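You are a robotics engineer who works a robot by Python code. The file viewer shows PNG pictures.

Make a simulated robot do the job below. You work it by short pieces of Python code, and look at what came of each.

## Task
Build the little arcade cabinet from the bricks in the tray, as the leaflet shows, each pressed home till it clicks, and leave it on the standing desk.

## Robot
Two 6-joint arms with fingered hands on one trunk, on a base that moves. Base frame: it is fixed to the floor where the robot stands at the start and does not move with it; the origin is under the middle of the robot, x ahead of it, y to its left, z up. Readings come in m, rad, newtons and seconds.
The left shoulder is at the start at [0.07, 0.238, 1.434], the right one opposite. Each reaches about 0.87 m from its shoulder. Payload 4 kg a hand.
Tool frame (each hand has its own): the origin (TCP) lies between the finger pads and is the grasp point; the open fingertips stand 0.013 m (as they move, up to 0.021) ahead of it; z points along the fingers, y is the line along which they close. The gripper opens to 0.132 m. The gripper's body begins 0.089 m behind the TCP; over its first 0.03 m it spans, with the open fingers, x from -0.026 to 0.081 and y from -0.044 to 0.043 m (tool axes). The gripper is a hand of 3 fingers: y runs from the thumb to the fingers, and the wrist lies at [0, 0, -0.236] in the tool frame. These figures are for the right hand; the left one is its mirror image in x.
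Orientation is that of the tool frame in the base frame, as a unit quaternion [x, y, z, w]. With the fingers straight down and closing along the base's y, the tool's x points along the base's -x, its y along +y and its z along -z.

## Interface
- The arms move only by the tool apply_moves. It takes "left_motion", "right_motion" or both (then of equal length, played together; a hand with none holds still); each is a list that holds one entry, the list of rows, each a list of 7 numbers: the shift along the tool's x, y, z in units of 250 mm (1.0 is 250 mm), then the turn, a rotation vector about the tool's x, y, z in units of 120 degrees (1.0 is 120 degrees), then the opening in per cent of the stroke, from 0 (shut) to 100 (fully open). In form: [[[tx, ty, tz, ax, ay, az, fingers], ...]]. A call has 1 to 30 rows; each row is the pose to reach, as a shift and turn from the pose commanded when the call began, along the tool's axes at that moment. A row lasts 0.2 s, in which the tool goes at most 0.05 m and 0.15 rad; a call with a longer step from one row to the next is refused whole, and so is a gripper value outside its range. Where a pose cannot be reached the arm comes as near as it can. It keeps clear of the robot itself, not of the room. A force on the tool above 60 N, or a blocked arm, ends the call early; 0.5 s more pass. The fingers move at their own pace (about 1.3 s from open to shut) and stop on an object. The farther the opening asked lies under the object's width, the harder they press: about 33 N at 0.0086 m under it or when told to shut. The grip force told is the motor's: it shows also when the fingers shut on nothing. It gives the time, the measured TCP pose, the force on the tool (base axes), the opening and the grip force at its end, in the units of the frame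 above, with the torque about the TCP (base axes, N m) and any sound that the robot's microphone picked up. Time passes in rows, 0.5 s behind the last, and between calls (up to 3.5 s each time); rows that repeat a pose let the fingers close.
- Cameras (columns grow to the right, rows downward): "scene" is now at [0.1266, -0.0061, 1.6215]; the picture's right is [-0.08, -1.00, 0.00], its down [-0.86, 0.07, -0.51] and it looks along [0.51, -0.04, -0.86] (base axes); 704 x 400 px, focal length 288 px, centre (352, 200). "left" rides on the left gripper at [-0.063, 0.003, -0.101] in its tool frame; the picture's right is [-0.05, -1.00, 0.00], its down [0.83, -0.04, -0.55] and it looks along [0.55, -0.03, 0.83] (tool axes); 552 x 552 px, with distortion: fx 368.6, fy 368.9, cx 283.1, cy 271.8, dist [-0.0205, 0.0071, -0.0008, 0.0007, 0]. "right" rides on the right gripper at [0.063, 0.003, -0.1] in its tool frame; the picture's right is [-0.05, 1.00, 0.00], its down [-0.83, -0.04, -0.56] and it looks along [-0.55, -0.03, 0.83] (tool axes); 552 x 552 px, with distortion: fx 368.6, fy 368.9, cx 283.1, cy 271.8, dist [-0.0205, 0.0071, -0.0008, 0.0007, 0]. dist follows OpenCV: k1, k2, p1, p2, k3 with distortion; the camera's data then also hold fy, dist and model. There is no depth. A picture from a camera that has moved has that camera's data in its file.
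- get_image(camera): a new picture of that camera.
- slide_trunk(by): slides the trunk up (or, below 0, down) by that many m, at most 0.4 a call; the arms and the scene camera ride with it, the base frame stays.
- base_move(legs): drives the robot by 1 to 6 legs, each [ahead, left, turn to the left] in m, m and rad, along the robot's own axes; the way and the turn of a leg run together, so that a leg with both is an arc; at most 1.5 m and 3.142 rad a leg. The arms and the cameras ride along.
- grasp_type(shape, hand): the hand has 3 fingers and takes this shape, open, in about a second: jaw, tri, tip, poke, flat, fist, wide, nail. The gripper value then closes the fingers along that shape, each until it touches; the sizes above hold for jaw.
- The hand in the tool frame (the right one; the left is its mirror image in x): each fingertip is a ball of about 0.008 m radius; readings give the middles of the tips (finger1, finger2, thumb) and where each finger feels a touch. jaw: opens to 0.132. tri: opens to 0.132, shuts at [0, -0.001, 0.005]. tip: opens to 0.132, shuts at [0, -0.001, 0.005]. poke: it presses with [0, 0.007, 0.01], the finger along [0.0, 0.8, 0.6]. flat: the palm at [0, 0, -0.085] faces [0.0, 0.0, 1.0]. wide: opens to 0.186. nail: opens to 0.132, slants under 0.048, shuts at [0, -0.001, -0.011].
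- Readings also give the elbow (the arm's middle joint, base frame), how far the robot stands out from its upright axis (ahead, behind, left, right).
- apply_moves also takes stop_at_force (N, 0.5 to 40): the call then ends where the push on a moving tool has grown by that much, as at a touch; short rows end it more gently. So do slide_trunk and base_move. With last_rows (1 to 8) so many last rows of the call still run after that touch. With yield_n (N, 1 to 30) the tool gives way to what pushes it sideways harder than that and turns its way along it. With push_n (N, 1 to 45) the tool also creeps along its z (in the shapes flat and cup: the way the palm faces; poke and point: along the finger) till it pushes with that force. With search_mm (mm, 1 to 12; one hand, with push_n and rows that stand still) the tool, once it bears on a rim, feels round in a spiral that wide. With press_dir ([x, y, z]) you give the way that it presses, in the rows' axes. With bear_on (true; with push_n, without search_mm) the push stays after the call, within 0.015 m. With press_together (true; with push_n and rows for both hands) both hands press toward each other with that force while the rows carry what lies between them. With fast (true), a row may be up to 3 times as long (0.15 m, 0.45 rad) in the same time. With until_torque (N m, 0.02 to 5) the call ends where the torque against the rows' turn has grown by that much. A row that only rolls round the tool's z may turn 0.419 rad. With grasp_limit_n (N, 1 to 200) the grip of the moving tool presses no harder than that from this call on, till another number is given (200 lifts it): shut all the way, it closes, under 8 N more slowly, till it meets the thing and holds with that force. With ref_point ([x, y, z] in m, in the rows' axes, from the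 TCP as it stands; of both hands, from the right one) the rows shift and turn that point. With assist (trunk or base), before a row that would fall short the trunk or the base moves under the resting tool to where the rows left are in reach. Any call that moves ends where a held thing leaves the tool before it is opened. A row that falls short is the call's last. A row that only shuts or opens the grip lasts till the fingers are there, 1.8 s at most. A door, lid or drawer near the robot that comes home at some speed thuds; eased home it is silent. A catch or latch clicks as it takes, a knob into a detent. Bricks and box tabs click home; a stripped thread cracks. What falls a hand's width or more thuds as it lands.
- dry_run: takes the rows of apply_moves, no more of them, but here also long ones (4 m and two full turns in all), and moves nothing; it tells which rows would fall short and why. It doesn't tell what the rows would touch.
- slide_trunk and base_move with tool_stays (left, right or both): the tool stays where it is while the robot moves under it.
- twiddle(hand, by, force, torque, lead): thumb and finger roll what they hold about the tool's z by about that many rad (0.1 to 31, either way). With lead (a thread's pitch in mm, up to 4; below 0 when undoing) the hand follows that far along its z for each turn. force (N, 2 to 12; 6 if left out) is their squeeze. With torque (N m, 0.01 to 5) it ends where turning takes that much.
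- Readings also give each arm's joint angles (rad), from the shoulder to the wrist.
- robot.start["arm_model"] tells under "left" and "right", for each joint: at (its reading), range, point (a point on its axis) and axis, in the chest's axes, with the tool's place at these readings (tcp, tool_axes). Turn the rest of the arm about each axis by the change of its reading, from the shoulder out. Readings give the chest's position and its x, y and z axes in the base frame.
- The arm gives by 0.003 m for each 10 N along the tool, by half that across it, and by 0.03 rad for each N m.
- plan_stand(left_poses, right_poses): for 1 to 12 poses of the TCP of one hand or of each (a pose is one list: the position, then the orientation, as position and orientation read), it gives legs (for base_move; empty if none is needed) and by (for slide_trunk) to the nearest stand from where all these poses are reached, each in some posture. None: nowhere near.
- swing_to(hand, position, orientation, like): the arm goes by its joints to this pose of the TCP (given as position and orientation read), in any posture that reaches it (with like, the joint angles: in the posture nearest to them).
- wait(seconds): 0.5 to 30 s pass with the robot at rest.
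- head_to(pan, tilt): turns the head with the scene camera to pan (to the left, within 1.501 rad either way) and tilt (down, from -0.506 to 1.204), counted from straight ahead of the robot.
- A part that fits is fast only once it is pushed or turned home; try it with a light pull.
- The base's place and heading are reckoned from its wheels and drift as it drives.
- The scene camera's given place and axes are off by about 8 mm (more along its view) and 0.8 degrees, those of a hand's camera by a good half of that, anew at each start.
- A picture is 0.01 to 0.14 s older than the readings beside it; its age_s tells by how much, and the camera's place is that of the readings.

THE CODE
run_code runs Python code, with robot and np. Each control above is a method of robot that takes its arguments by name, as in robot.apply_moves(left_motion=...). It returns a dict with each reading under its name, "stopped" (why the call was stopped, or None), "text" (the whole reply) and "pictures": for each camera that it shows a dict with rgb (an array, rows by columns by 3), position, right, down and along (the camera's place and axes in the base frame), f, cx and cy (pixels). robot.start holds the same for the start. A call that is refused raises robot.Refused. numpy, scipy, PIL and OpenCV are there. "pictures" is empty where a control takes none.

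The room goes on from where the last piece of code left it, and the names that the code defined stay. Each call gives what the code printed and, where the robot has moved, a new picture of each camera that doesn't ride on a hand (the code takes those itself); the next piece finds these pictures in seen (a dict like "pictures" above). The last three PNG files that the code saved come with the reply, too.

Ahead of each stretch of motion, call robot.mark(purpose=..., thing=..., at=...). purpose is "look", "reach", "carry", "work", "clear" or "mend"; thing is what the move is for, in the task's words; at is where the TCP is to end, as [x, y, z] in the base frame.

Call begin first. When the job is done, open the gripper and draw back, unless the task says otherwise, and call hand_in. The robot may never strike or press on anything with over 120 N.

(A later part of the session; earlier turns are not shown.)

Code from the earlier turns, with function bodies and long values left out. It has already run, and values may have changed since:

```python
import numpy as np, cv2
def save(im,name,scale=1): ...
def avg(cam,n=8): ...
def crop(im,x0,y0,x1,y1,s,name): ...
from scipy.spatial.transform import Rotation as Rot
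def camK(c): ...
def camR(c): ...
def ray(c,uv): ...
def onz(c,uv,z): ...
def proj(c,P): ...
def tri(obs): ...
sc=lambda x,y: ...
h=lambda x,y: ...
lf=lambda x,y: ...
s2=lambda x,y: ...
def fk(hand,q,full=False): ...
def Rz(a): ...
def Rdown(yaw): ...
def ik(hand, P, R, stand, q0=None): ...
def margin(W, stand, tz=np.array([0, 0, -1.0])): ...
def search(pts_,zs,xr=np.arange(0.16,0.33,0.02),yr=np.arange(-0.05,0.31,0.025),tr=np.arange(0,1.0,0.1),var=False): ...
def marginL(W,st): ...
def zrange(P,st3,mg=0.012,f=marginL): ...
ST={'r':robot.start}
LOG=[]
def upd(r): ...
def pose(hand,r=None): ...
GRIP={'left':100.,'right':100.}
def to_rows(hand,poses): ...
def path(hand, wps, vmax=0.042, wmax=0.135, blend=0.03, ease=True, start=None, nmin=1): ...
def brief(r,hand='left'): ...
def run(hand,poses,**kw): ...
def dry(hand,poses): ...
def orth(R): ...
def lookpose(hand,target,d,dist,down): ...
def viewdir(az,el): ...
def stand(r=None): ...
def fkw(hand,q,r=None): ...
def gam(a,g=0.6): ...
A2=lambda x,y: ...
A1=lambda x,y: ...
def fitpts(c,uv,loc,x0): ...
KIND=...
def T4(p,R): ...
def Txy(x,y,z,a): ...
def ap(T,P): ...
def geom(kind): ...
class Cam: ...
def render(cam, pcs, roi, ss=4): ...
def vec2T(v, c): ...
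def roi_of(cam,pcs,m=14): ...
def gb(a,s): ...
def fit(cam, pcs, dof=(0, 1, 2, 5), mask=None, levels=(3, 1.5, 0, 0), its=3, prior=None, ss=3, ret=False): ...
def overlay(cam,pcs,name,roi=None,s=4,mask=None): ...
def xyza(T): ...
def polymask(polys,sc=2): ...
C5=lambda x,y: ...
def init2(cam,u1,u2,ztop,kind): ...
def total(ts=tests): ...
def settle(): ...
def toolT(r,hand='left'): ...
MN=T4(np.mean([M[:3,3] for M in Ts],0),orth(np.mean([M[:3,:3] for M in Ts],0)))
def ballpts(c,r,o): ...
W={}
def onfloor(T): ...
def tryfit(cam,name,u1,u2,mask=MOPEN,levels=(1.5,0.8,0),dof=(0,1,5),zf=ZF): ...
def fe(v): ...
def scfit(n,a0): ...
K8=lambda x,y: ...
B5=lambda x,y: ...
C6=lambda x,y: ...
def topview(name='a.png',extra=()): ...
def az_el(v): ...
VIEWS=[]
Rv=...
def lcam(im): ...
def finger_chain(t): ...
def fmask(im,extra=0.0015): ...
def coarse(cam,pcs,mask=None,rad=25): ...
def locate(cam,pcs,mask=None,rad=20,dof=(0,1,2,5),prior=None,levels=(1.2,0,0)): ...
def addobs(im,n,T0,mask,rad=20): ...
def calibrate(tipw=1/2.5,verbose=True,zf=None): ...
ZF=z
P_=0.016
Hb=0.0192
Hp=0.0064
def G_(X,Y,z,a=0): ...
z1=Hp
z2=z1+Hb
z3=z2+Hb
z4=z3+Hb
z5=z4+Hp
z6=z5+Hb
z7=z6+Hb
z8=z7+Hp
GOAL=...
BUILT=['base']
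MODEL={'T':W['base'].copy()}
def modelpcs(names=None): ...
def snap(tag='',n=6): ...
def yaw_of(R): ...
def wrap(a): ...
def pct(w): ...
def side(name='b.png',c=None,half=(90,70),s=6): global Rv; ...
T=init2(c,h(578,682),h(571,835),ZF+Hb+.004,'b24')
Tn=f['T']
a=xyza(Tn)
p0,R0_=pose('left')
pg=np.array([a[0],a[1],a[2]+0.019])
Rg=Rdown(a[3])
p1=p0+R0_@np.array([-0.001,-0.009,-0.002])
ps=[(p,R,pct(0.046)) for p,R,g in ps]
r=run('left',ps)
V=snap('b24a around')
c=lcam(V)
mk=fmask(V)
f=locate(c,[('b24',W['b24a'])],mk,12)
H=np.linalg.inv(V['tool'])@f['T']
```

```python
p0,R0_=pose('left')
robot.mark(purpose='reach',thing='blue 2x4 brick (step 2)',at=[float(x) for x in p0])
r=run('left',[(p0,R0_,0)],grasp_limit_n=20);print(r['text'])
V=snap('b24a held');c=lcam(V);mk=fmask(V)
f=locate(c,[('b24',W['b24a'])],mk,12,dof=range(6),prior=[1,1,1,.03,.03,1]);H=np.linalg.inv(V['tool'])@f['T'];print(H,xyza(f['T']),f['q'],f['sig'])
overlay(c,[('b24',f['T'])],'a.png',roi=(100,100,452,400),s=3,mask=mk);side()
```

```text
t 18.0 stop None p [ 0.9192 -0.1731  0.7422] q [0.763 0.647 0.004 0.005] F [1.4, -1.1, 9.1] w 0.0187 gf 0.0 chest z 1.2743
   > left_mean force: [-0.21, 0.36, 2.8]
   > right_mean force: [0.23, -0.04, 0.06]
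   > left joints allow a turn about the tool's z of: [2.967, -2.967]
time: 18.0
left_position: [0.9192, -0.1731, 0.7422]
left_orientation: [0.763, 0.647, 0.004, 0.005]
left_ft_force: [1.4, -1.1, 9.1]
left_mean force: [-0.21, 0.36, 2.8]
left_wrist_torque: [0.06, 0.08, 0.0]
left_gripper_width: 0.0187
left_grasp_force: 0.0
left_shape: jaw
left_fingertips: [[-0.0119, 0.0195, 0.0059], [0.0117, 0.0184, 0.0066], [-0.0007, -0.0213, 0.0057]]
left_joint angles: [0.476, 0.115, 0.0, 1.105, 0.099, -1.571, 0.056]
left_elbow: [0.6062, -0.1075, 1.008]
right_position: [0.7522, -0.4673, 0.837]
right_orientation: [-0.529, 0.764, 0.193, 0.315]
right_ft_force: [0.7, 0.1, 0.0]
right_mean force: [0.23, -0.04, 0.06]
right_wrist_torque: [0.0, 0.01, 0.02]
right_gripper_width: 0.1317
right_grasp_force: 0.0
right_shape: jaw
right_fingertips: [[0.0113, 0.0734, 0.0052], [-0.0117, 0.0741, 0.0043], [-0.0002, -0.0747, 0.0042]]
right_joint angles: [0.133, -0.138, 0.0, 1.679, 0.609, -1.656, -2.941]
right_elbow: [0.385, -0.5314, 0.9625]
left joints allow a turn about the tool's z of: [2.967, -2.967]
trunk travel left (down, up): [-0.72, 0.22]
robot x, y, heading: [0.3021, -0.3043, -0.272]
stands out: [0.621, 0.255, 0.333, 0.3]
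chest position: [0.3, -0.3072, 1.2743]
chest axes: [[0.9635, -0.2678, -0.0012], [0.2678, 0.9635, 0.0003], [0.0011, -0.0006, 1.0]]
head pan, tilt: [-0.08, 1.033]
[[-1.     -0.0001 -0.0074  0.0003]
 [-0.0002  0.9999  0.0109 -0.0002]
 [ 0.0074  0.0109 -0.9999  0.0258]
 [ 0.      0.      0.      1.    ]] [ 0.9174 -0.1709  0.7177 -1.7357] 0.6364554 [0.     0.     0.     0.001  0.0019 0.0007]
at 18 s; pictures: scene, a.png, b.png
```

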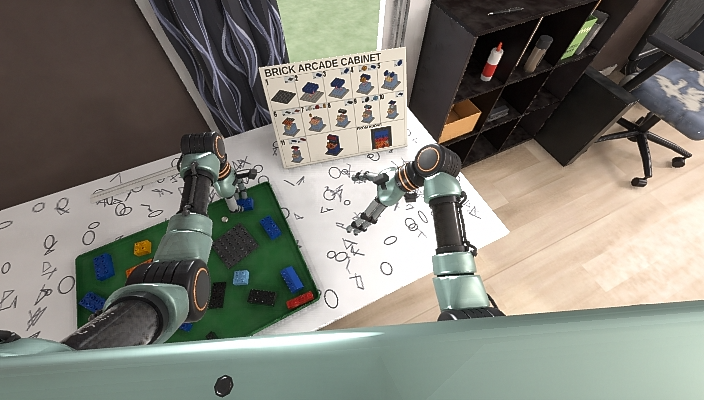

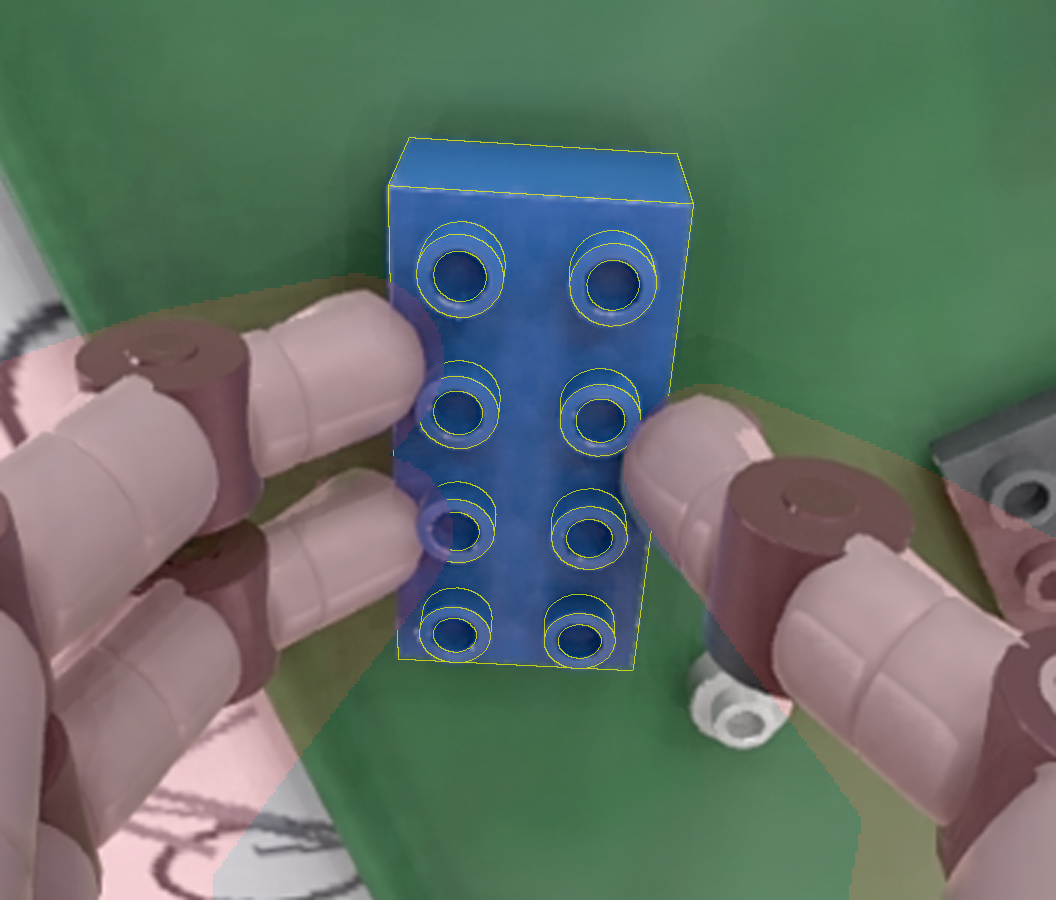

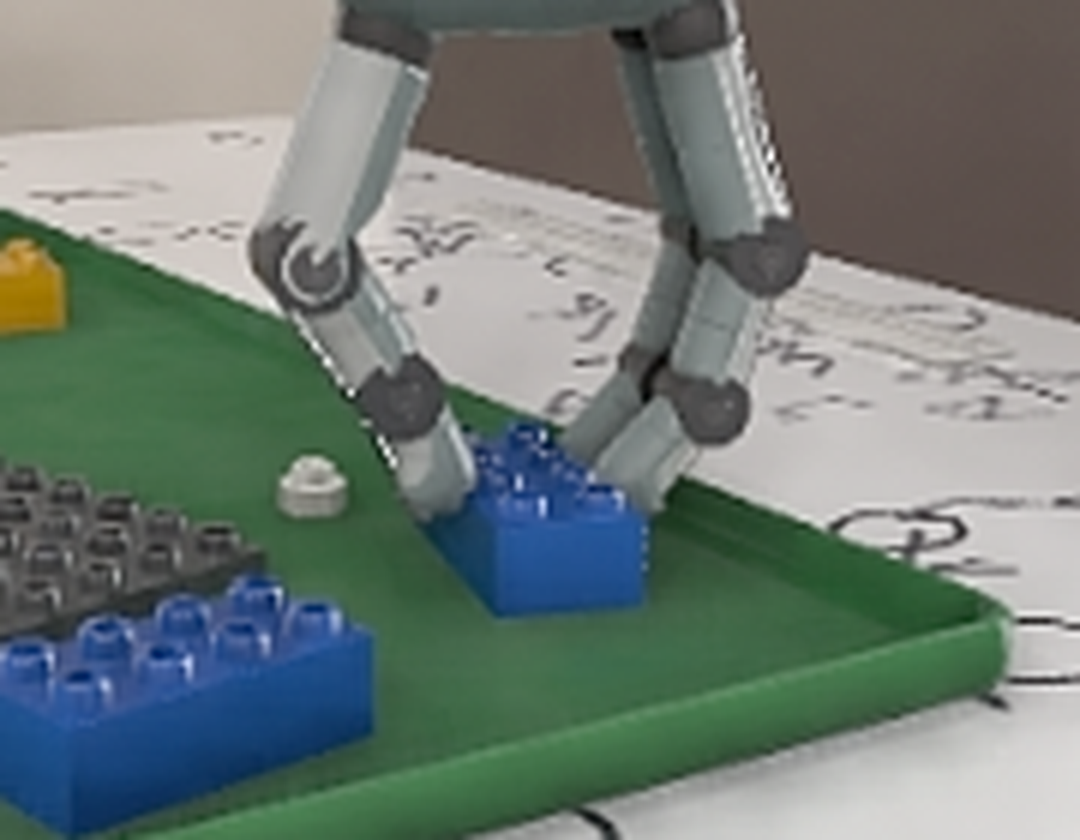

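```python
r=upd(robot.wait(seconds=0.5));print(r['text'])
V=snap('b24a held2');c=lcam(V);mk=fmask(V)
f=locate(c,[('b24',W['b24a'])],mk,25,dof=range(6),prior=[1,1,1,.03,.03,1]);H=np.linalg.inv(V['tool'])@f['T'];print(H,xyza(f['T']),f['q'],f['sig'])
crop(gam(V['rgb']),100,100,452,400,3,'a.png');side()
```

```text
time: 18.5
left_position: [0.9214, -0.1736, 0.7445]
left_orientation: [0.763, 0.646, 0.005, 0.004]
left_ft_force: [4.4, 0.4, 15.7]
left_mean force: [3.49, 0.37, 14.22]
left_wrist_torque: [0.0, -0.04, -0.04]
left_gripper_width: 0.0133
left_grasp_force: 3.3
left_shape: jaw
left_fingertips: [[-0.0117, 0.012, 0.0059], [0.0126, 0.0115, 0.0057], [-0.0007, -0.0213, 0.0057]]
left_touch: [[-0.0118, 0.0107, 0.0101], [0.0114, 0.0112, 0.0121], [0.0002, -0.0195, 0.0087]]
left_joint angles: [0.48, 0.115, 0.0, 1.107, 0.099, -1.571, 0.054]
left_elbow: [0.6087, -0.1052, 1.003]
right_position: [0.7526, -0.4675, 0.8367]
right_orientation: [-0.529, 0.764, 0.193, 0.315]
right_ft_force: [-0.3, 0.0, -1.1]
right_mean force: [-0.13, 0.29, -0.2]
right_wrist_torque: [-0.03, -0.01, 0.04]
right_gripper_width: 0.1317
right_grasp_force: 0.1
right_shape: jaw
right_fingertips: [[0.0113, 0.0734, 0.0052], [-0.0117, 0.0741, 0.0043], [-0.0002, -0.0747, 0.0042]]
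right_joint angles: [0.134, -0.138, 0.0, 1.677, 0.611, -1.656, -2.941]
right_elbow: [0.385, -0.5314, 0.9625]
trunk travel left (down, up): [-0.72, 0.22]
robot x, y, heading: [0.3022, -0.3043, -0.272]
stands out: [0.618, 0.255, 0.332, 0.3]
chest position: [0.3002, -0.3072, 1.2741]
chest axes: [[0.9635, -0.2679, -0.0013], [0.2679, 0.9635, 0.0002], [0.0012, -0.0006, 1.0]]
head pan, tilt: [-0.08, 1.033]
[[-1.      0.0001 -0.0081  0.0006]
 [-0.0001  0.9999  0.0149 -0.0042]
 [ 0.0081  0.0149 -0.9999  0.0279]
 [ 0.      0.      0.      1.    ]] [ 0.9165 -0.1716  0.717  -1.7386] 0.58820295 [0.     0.     0.0001 0.0011 0.0022 0.0008]
at 18 s; pictures: scene, a.png, b.png
```

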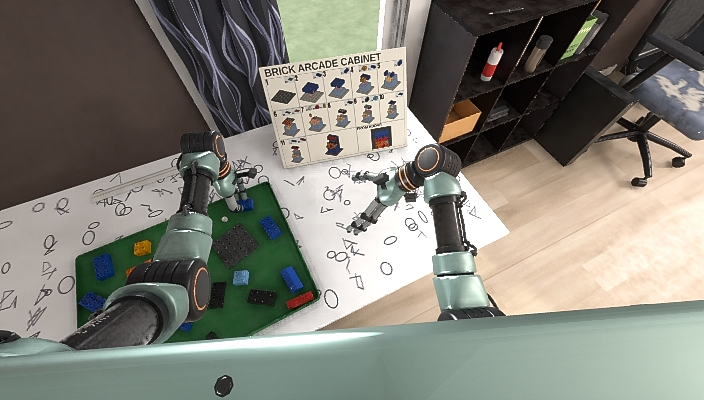

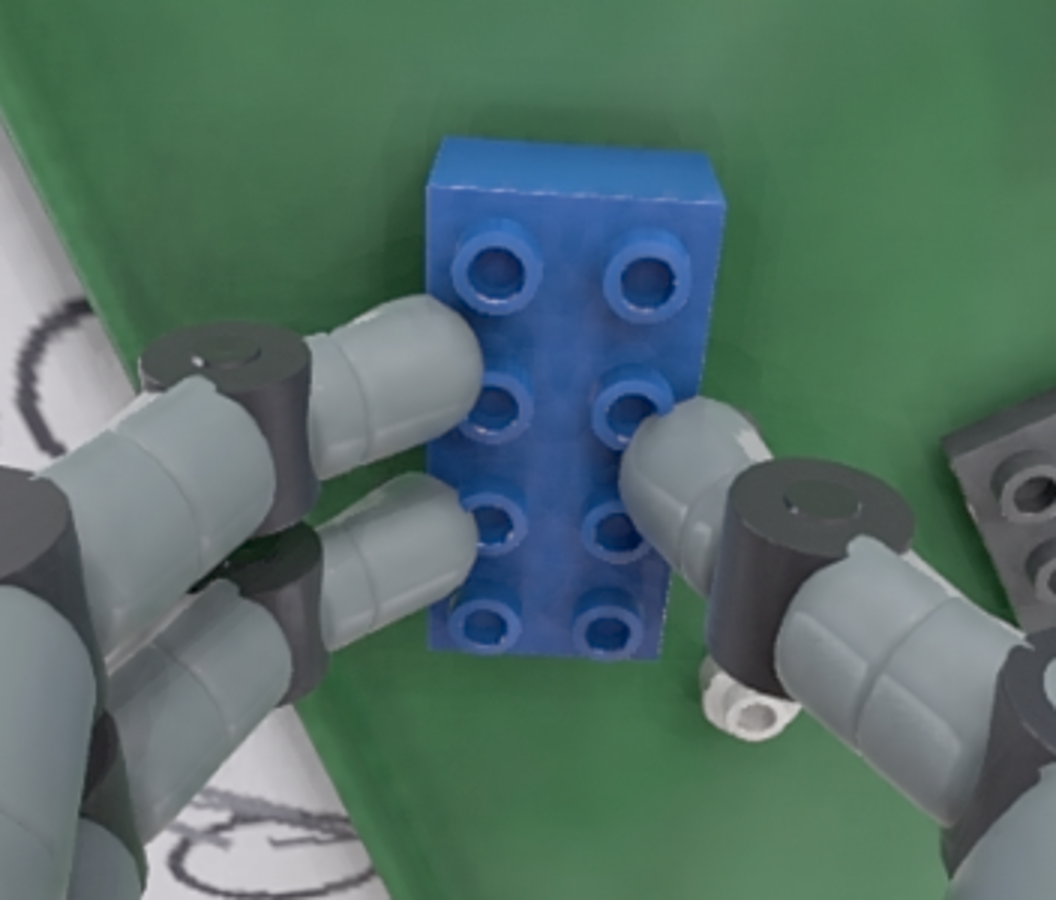

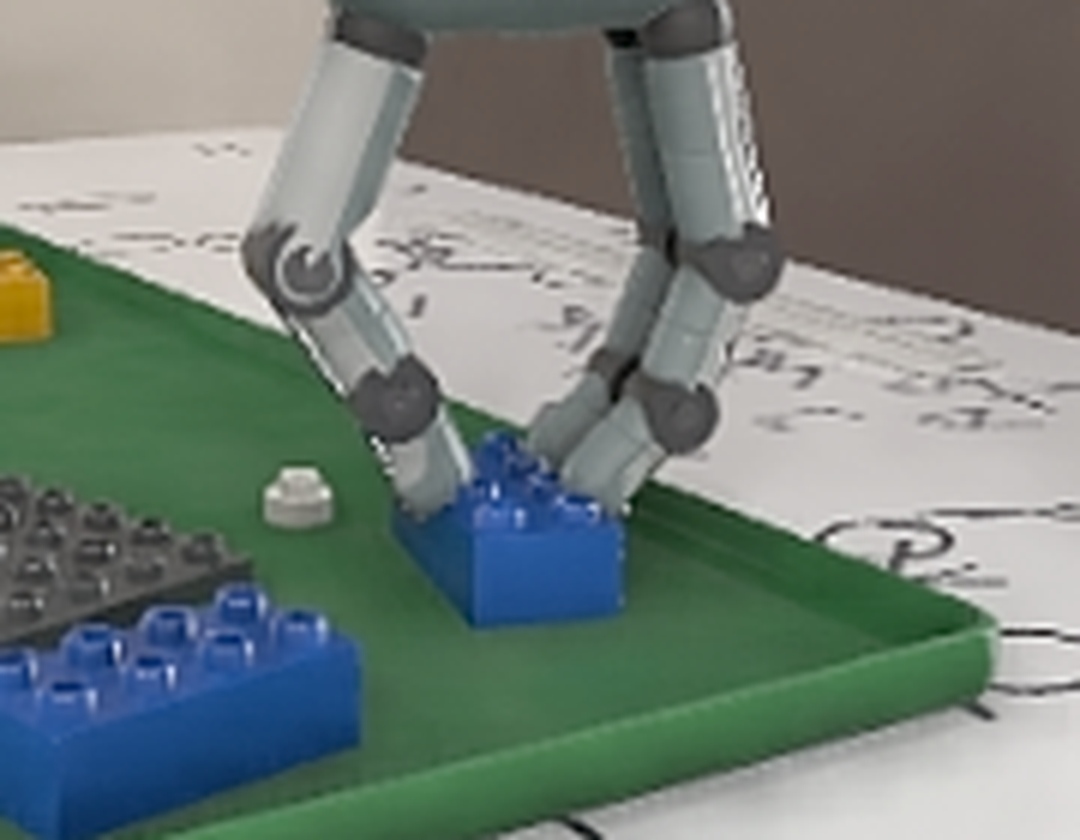

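```python
def raw(rows,hand='left',**kw):
    rr=[[float(x) for x in (*(np.array(r[:3])/0.25),*(np.array(r[3:6])/np.radians(120)),r[6])] for r in rows]
    r=robot.apply_moves(**{hand+'_motion':[rr]},**kw);upd(r);GRIP[hand]=rr[-1][6];LOG.append(r['text']);brief(r,hand);print('   tips',r['left_fingertips']);return r
def inhand(n,T0=None,rad=10,name='a.png',dof=range(6),prior=(1,1,1,.03,.03,1)):
    global V,H
    V=snap(n);c=lcam(V);mk=fmask(V)
    f=locate(c,[(KIND[n],W[n] if T0 is None else T0)],mk,rad,dof=dof,prior=prior);H=np.linalg.inv(V['tool'])@f['T']
    print('in tool',H[:3,3],'tilt',H[:2,2],'yaw',round(wrap(np.arctan2(H[1,0],-H[0,0])),4),'world',xyza(f['T']),'q',round(float(f['q']),2))
    if name: overlay(c,[(KIND[n],f['T'])],name,roi=(100,100,452,400),s=3,mask=mk)
    return f['T']
robot.mark(purpose='mend',thing='blue 2x4 brick (step 2)',at=[0.917,-0.171,0.7335])
g=pct(0.046)
r=raw([(0,0,-0.009,0,0,0,pct(0.02)),(0,0,-0.010,0,0,0,g),(0,0,-0.009,0,0,0,g),(0,0,-0.003,0,0,0,g),(0,0,0.0025,0,0,0,g)])
W['b24a']=inhand('b24a')
```

```text
t 20.3 stop None p [ 0.9171 -0.1734  0.7338] q [ 0.764  0.646 -0.001  0.003] F [0.3, -0.3, 0.1] w 0.0459 gf 0.0 chest z 1.2741
   > left joints allow a turn about the tool's z of: [2.967, -2.967]
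   tips [[-0.0123, 0.0308, 0.005], [0.0117, 0.0312, 0.0056], [0.0006, -0.0323, 0.0041]]
in tool [-0.0002 -0.003   0.017 ] tilt [-0.0121  0.0063] yaw -0.0003 world [ 0.9134 -0.1714  0.7168 -1.7375] q 0.68
at 20 s; pictures: scene, a.png
```

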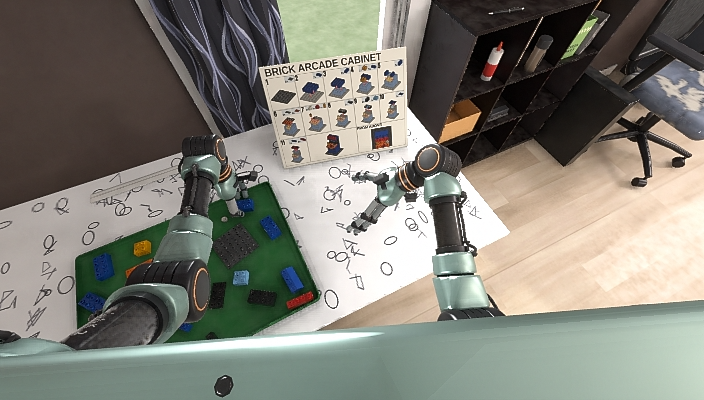

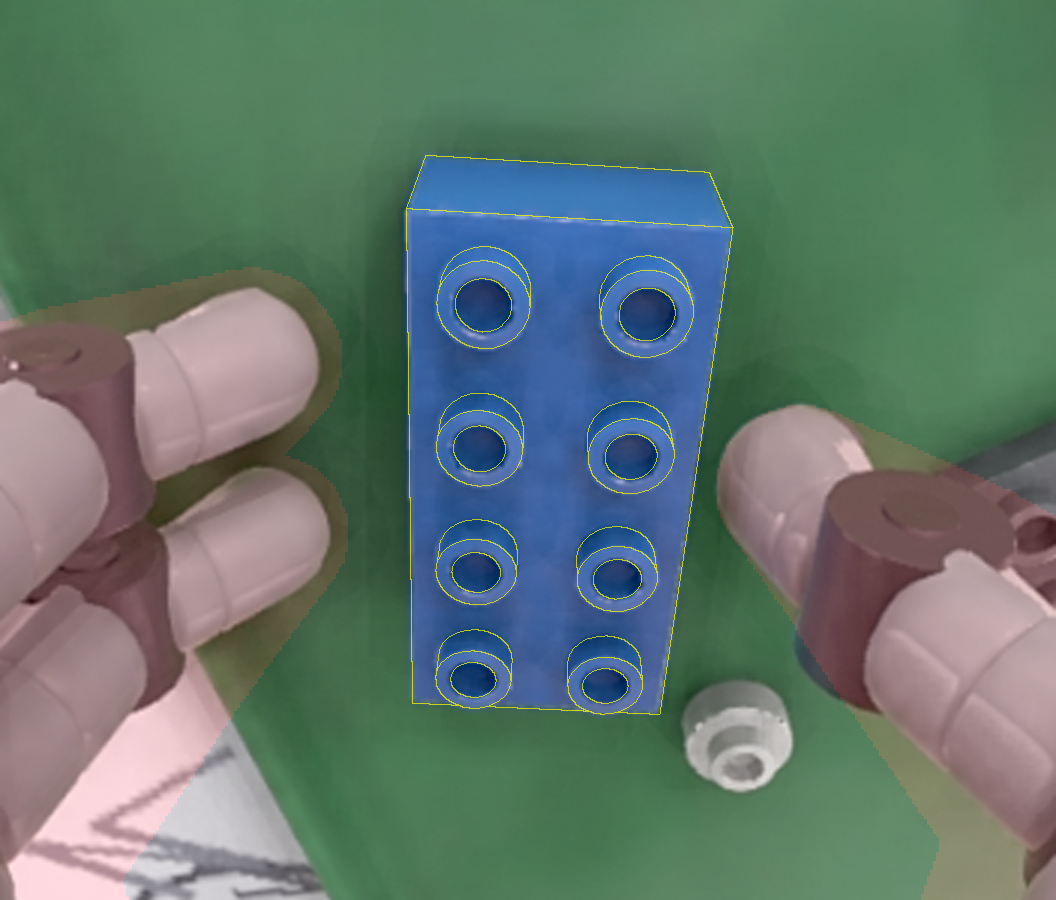

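```python
r=raw([(0,-0.0025,0,0,0,0,pct(0.042)),(0,-0.0025,0,0,0,0,0),(0,-0.0025,0,0,0,0,0)],grasp_limit_n=4)
T=inhand('b24a');side()
```

```text
t 22.0 stop None p [ 0.9175 -0.1728  0.7386] q [0.763 0.646 0.002 0.005] F [2.9, 0.0, 10.8] w 0.0192 gf 0.1 chest z 1.2736
   > left_mean force: [0.74, -0.28, 5.57]
   > left_touch: [-, [0.0113, 0.0132, 0.0067], [0.0003, -0.0182, 0.0049]]
   > right_mean force: [0.01, -0.01, -0.18]
   > left joints allow a turn about the tool's z of: [2.967, -2.967]
   tips [[-0.0124, 0.0182, 0.0058], [0.012, 0.0184, 0.0074], [0.0, -0.0227, 0.0051]]
in tool [-0.0007 -0.0013  0.0212] tilt [-0.0148  0.0085] yaw 0.0369 world [ 0.9144 -0.1715  0.7166 -1.699 ] q 0.65
at 22 s; pictures: scene, a.png, b.png
```

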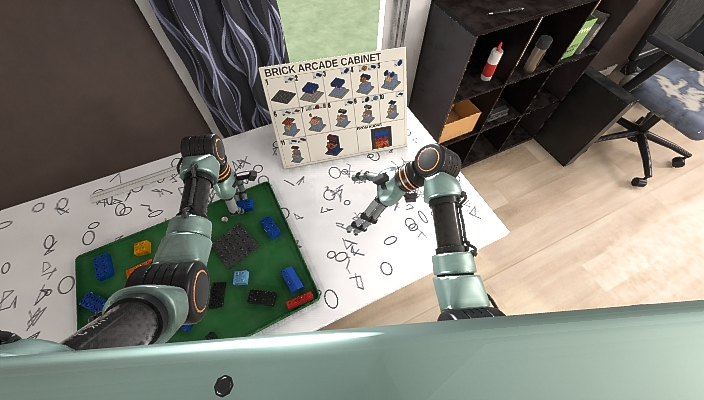

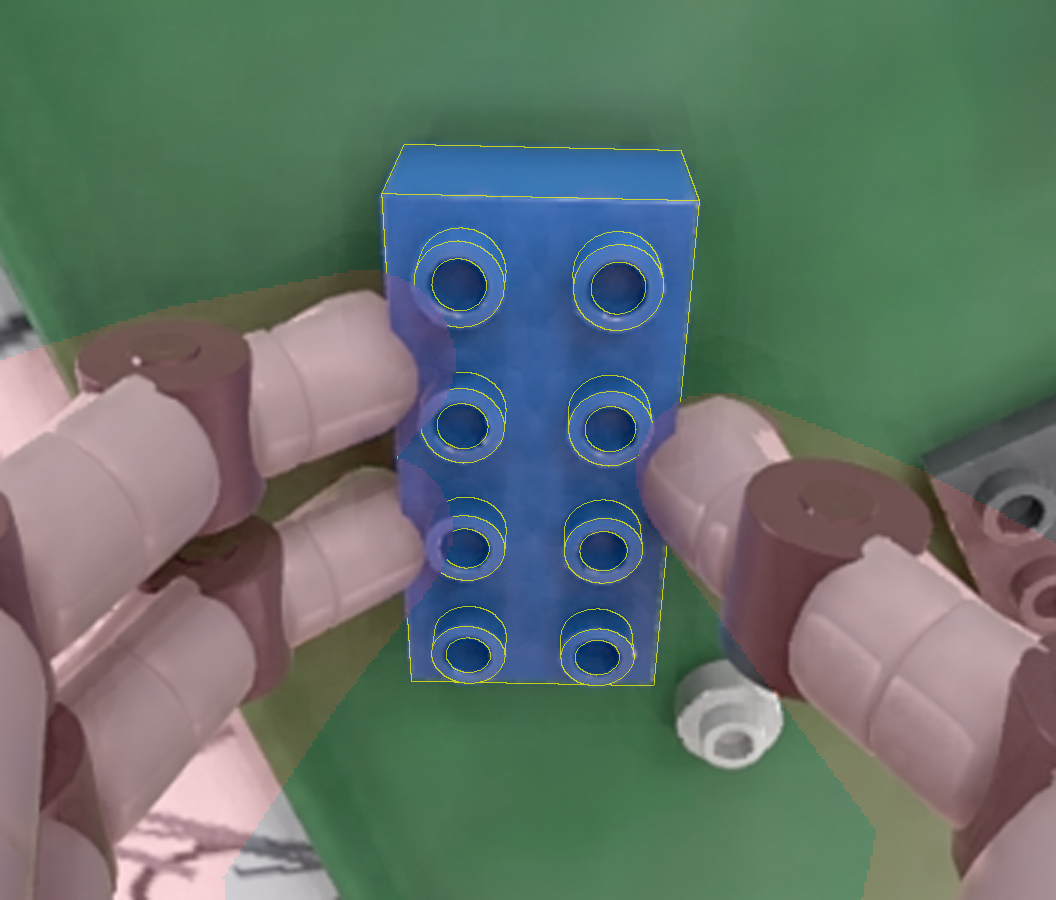

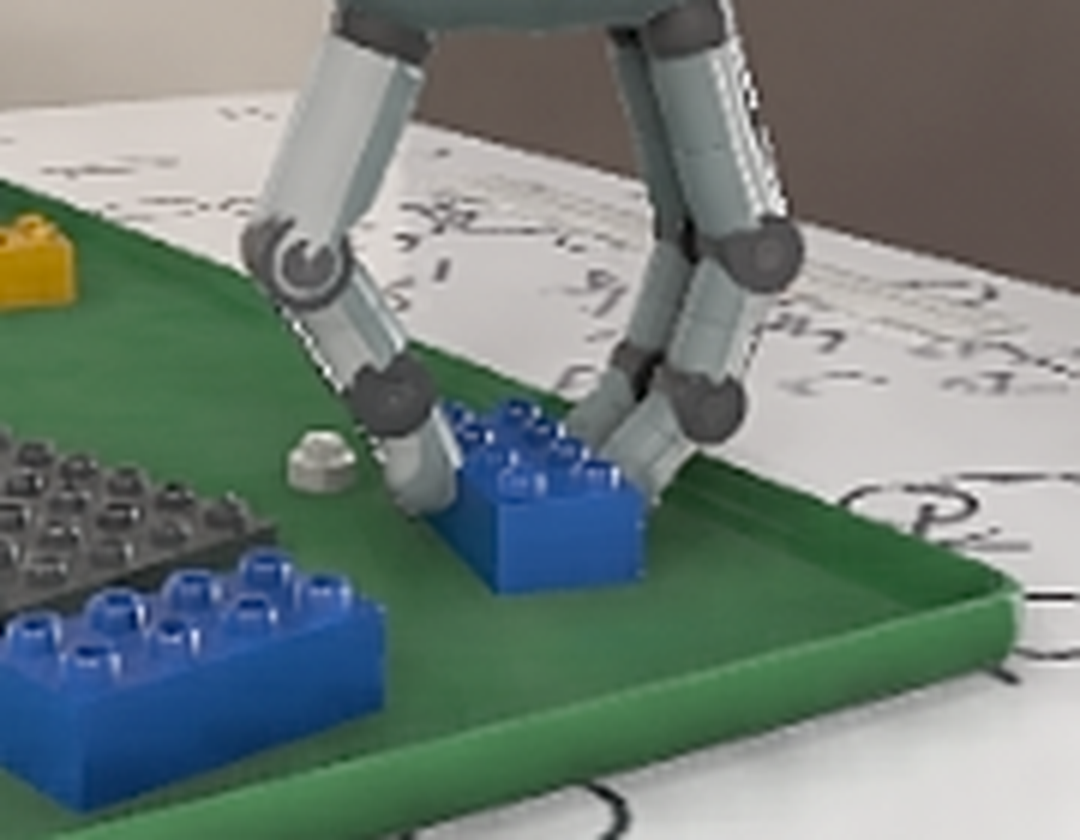

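```python
g=pct(0.0288)
robot.mark(purpose='mend',thing='blue 2x4 brick (step 2)',at=[0.915,-0.171,0.75])
r=raw([(0,0,-0.002,0,0,0,g),(0,0,-0.005,0,0,0,g),(0,0,-0.010,0,0,0,g),(0,0,-0.016,0,0,0,g)],grasp_limit_n=200)
T=inhand('b24a',T4([0,0,0.011],np.eye(3))@T,rad=20);side()
```

```text
t 23.2 stop None p [ 0.9142 -0.1732  0.7483] q [ 0.763  0.646 -0.001  0.003] F [-0.6, 0.4, -0.1] w 0.0293 gf 0.0 chest z 1.2743
   > left joints allow a turn about the tool's z of: [2.967, -2.793]
   tips [[-0.0124, 0.0228, 0.0059], [0.0119, 0.0223, 0.0053], [0.0004, -0.0241, 0.0034]]
in tool [-0.0058  0.0015  0.0264] tilt [-0.0272 -0.0033] yaw 0.0141 world [ 0.9144 -0.1768  0.7223 -1.723 ] q 0.05
at 23 s; pictures: scene, a.png, b.png
```

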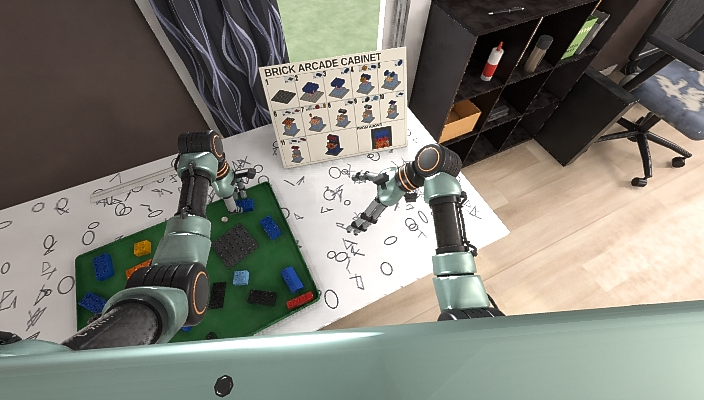

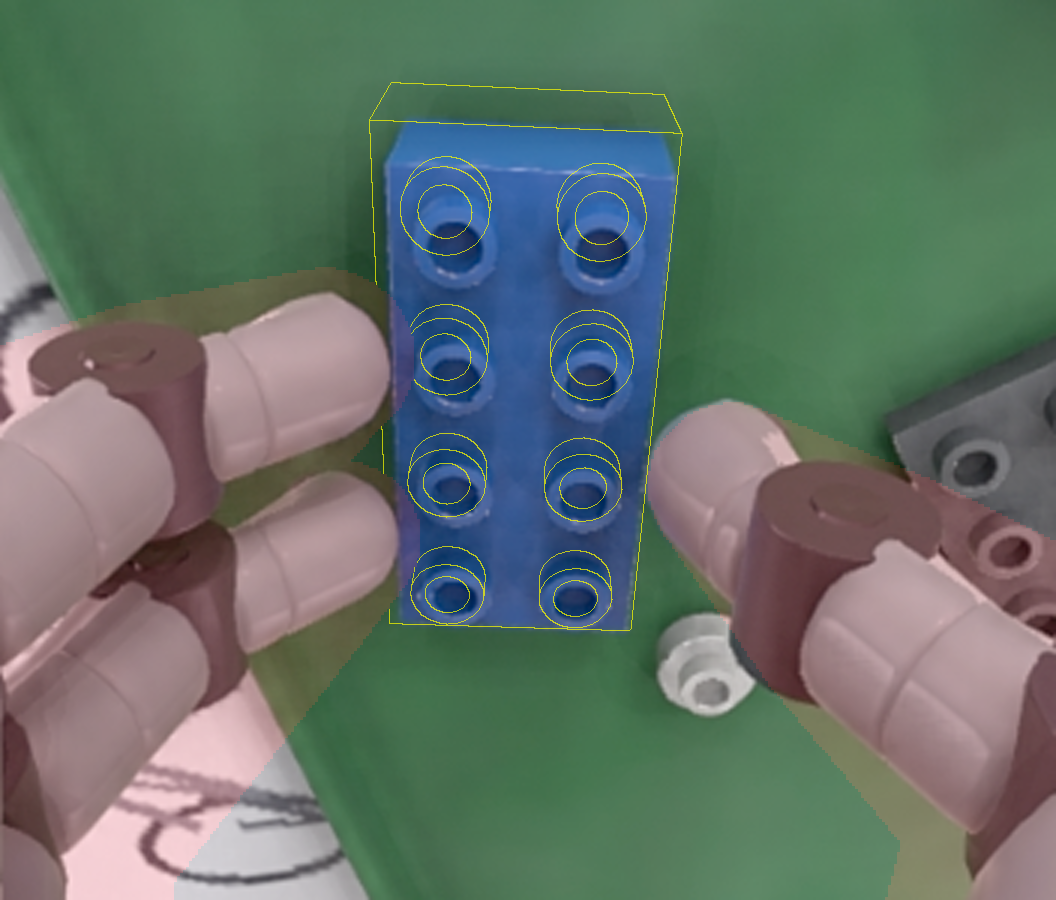

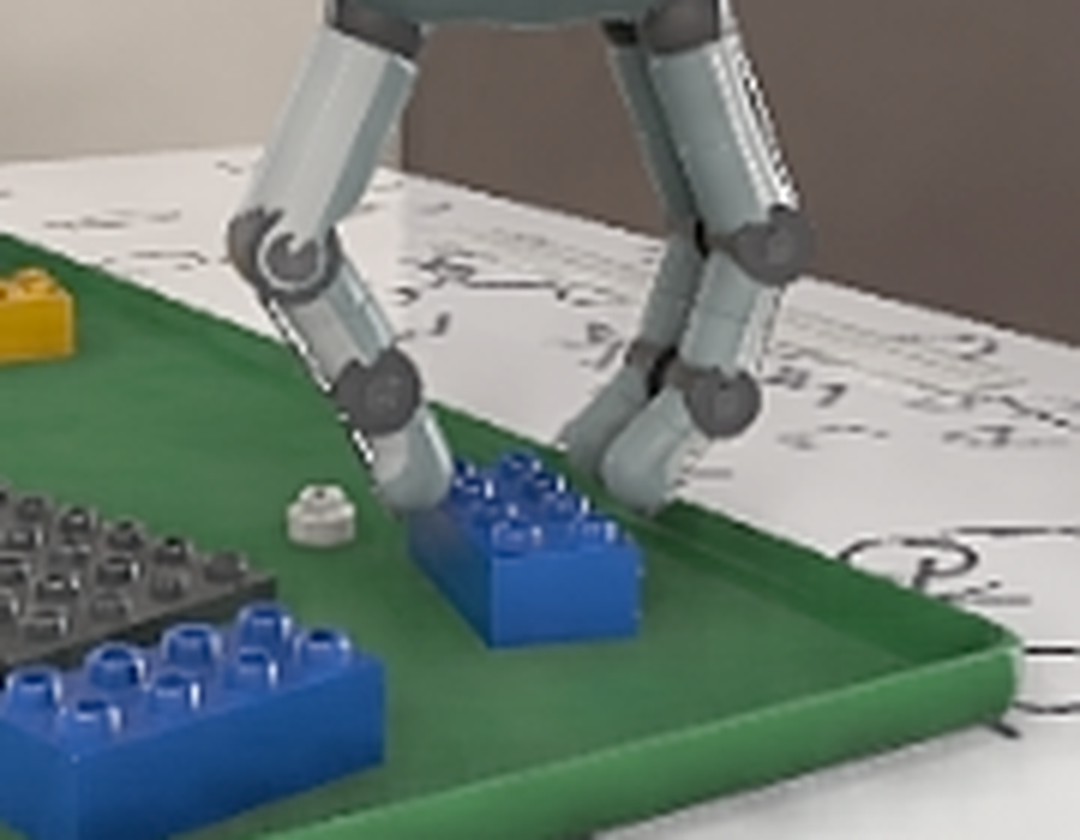

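```python
T=inhand('b24a',Txy(0.9144,-0.1715,ZF,-1.735),rad=8,name=None)
dx,dy,dz=H[:3,3];dzz=dz-0.0155
robot.mark(purpose='mend',thing='blue 2x4 brick (step 2)',at=[0.915,-0.171,0.732])
g=pct(0.040)
r=raw([(0,dy/2,0.001,0,0,0,g),(dx,dy+.0006,dzz*0.55,0,0,0,g),(dx,dy+.0006,dzz,0,0,0,g),(dx,dy+.0006,dzz,0,0,0,pct(0.029))])
T=inhand('b24a',T,rad=8,name='a.png')
r=raw([(0,0,0,0,0,0,pct(0.0258))])
T=inhand('b24a',T,rad=8,name='b.png');side('c.png')
```

```text
in tool [-0.0001  0.0005  0.0329] tilt [-0.0139  0.0052] yaw 0.0109 world [ 0.9145 -0.1711  0.7157 -1.7262] q 0.64
t 25.1 stop None p [ 0.9179 -0.1726  0.7351] q [ 0.763  0.646 -0.001  0.004] F [0.6, 0.8, 6.8] w 0.0295 gf 4.4 chest z 1.2742
   > left joints allow a turn about the tool's z of: [2.967, -2.967]
   tips [[-0.0121, 0.023, 0.0041], [0.0119, 0.0223, 0.0053], [-0.0005, -0.0227, 0.0039]]
in tool [-0.0009  0.0008  0.0181] tilt [-0.0135  0.007 ] yaw 0.0079 world [ 0.9164 -0.1723  0.7171 -1.7295] q 0.65
t 25.8 stop None p [ 0.918  -0.1726  0.7348] q [0.763 0.647 0.    0.004] F [2.4, -1.3, 4.8] w 0.0264 gf 7.0 chest z 1.2741
   > left_mean force: [0.68, 0.15, 5.83]
   > right_mean force: [0.06, 0.2, -0.09]
   > left joints allow a turn about the tool's z of: [2.967, -2.967]
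   tips [[-0.0123, 0.0198, 0.004], [0.0126, 0.0204, 0.0044], [0.0001, -0.0192, 0.0039]]
in tool [-0.001   0.0014  0.0184] tilt [-0.0128  0.0081] yaw 0.0218 world [ 0.9183 -0.1712  0.7167 -1.7149] q 0.65
at 26 s; pictures: scene, a.png, b.png, c.png
```

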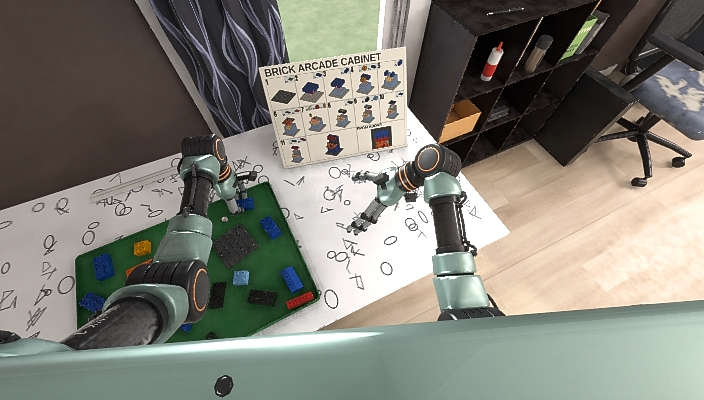

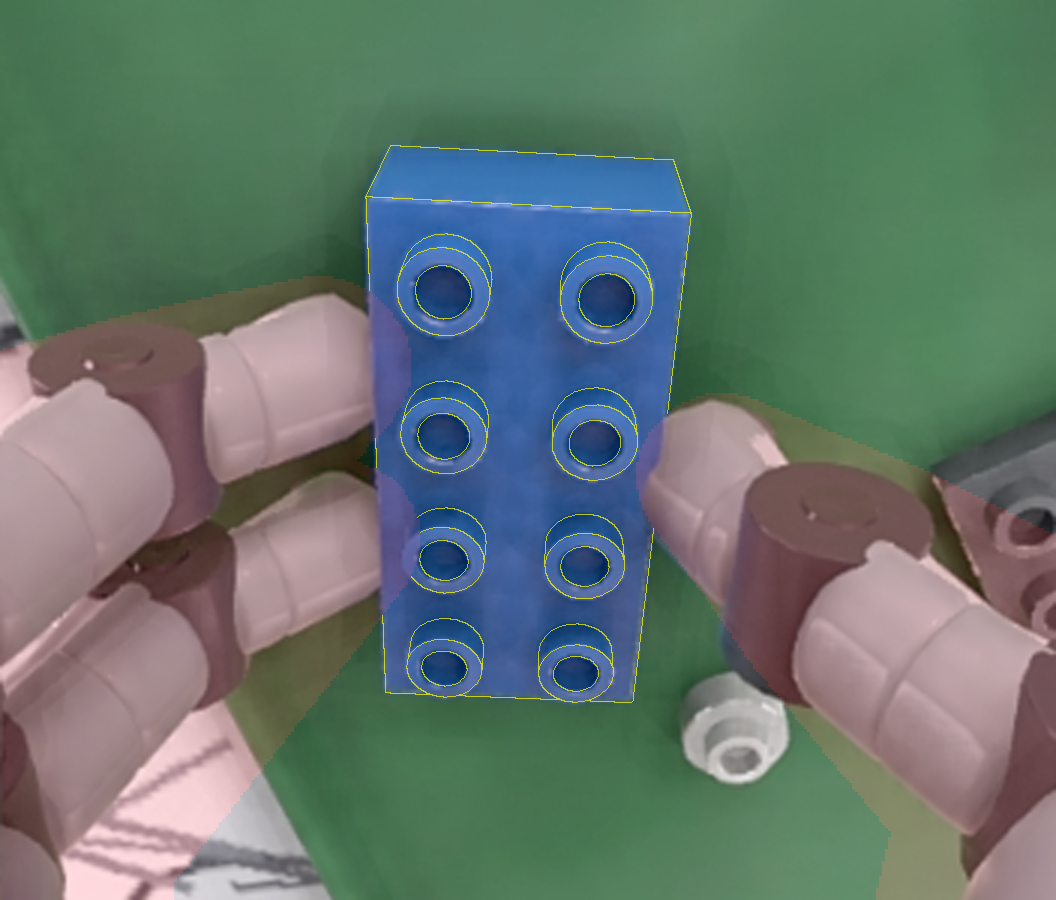

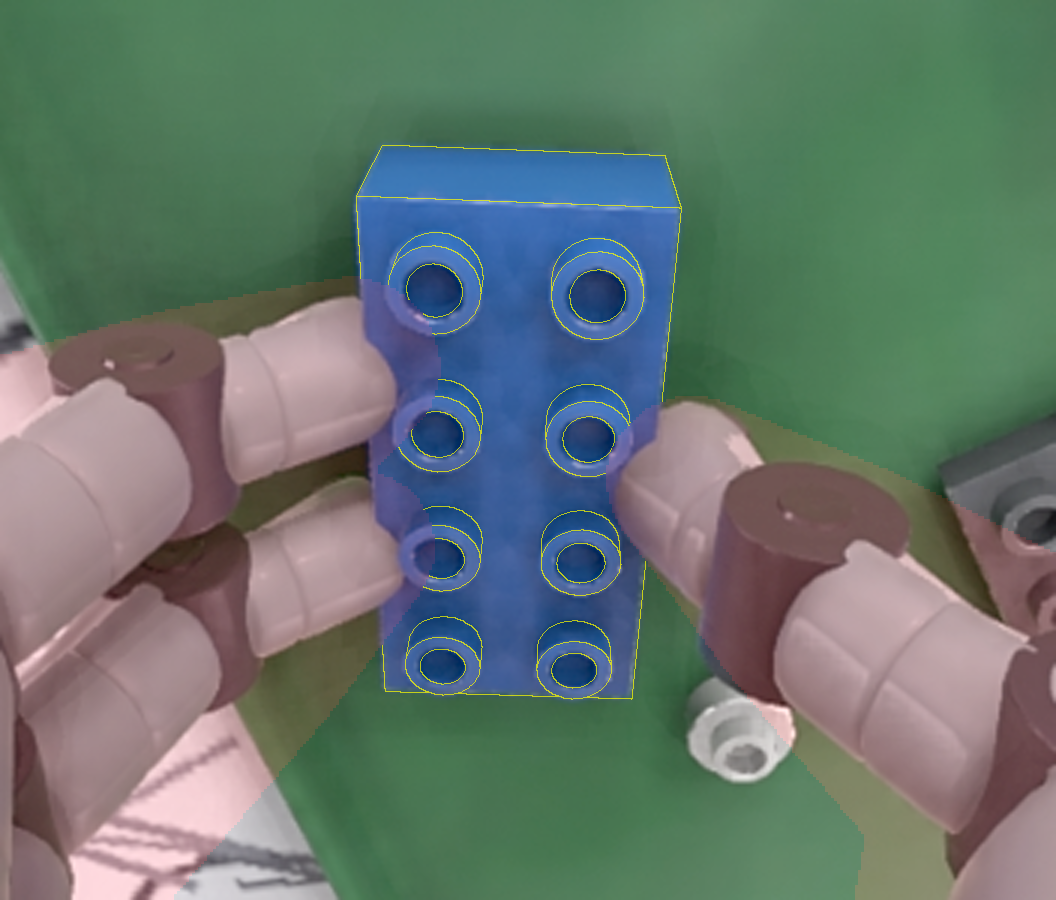

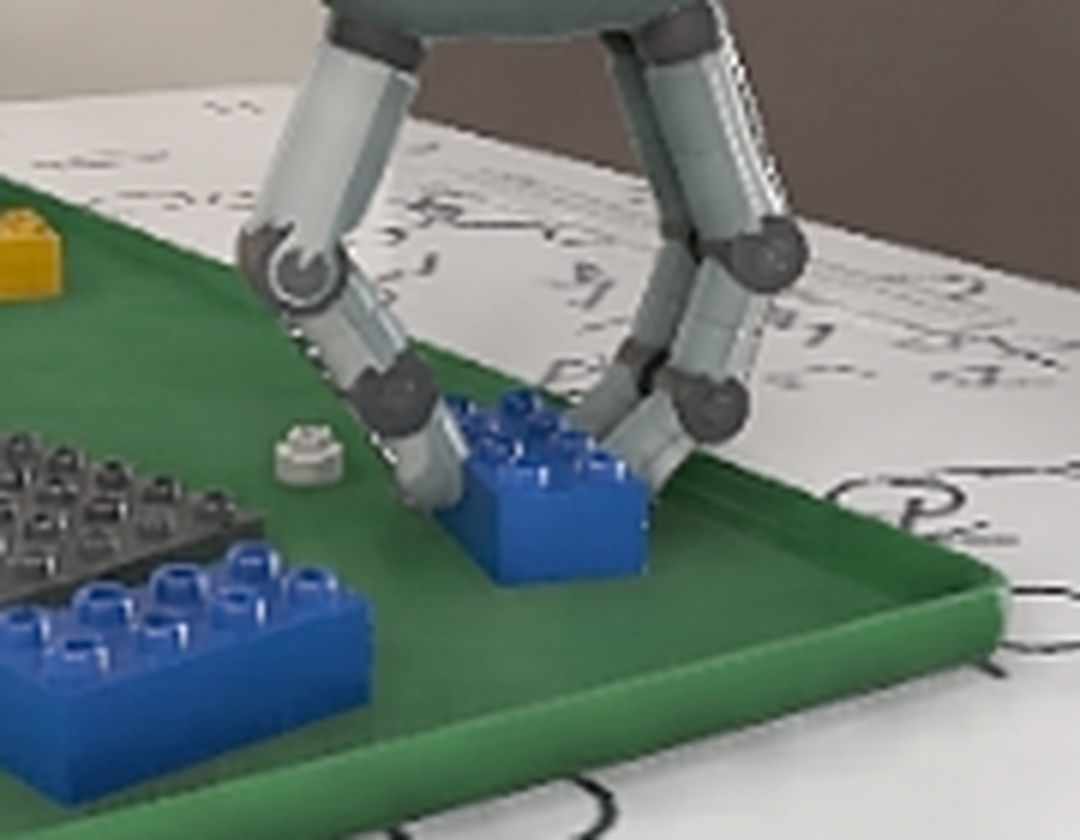

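```python
g=GRIP['left']
robot.mark(purpose='carry',thing='blue 2x4 brick (step 2)',at=[0.918,-0.172,0.757])
r=raw([(0,0,-0.004,0,0,0,g),(0,0,-0.011,0,0,0,g),(0,0,-0.019,0,0,0,g),(0,0,-0.025,0,0,0,g)]);print(r['text'])
V=snap();T=inhand('b24a',V['tool']@H,rad=20);side()
```

```text
t 27.2 stop stopped in row 4 (left hand): the held thing left the tool; the commanded pose is now the measured one p [ 0.9164 -0.1719  0.7532] q [ 0.763  0.646 -0.001  0.003] F [-0.2, 0.1, -0.4] w 0.0272 gf 0.1 chest z 1.2738
   > left joints allow a turn about the tool's z of: [2.967, -2.793]
   > stopped in row 4 (left hand): the held thing left the tool; the commanded pose is now the measured one
   tips [[-0.012, 0.0203, 0.0038], [0.0115, 0.0212, 0.0054], [0.0, -0.0219, 0.0037]]
time: 27.2
left_position: [0.9164, -0.1719, 0.7532]
left_orientation: [0.763, 0.646, -0.001, 0.003]
left_ft_force: [-0.2, 0.1, -0.4]
left_wrist_torque: [0.01, -0.01, 0.03]
left_gripper_width: 0.0272
left_grasp_force: 0.1
left_shape: jaw
left_fingertips: [[-0.012, 0.0203, 0.0038], [0.0115, 0.0212, 0.0054], [0.0, -0.0219, 0.0037]]
left_joint angles: [0.463, 0.122, 0.0, 1.164, 0.113, -1.623, 0.058]
left_elbow: [0.6033, -0.1049, 1.0013]
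right_position: [0.7539, -0.4679, 0.837]
right_orientation: [-0.529, 0.764, 0.193, 0.315]
right_ft_force: [0.5, 0.1, -0.1]
right_wrist_torque: [-0.03, 0.01, 0.03]
right_gripper_width: 0.1317
right_grasp_force: 0.0
right_shape: jaw
right_fingertips: [[0.0113, 0.0734, 0.0052], [-0.0117, 0.0741, 0.0043], [-0.0002, -0.0747, 0.0042]]
right_joint angles: [0.133, -0.138, 0.0, 1.681, 0.609, -1.658, -2.941]
right_elbow: [0.3856, -0.5305, 0.9636]
left joints allow a turn about the tool's z of: [2.967, -2.793]
trunk travel left (down, up): [-0.72, 0.22]
robot x, y, heading: [0.3021, -0.3043, -0.272]
stands out: [0.62, 0.255, 0.335, 0.299]
chest position: [0.3026, -0.3062, 1.2738]
chest axes: [[0.9635, -0.2678, -0.0026], [0.2678, 0.9635, -0.0005], [0.0026, -0.0003, 1.0]]
head pan, tilt: [-0.08, 1.033]
stopped in row 4 (left hand): the held thing left the tool; the commanded pose is now the measured one
in tool [-0.0059  0.0019  0.0215] tilt [-0.0724 -0.0167] yaw 0.0187 world [ 0.9147 -0.1757  0.7318 -1.7162] q -0.08
at 27 s; pictures: scene, a.png, b.png
```

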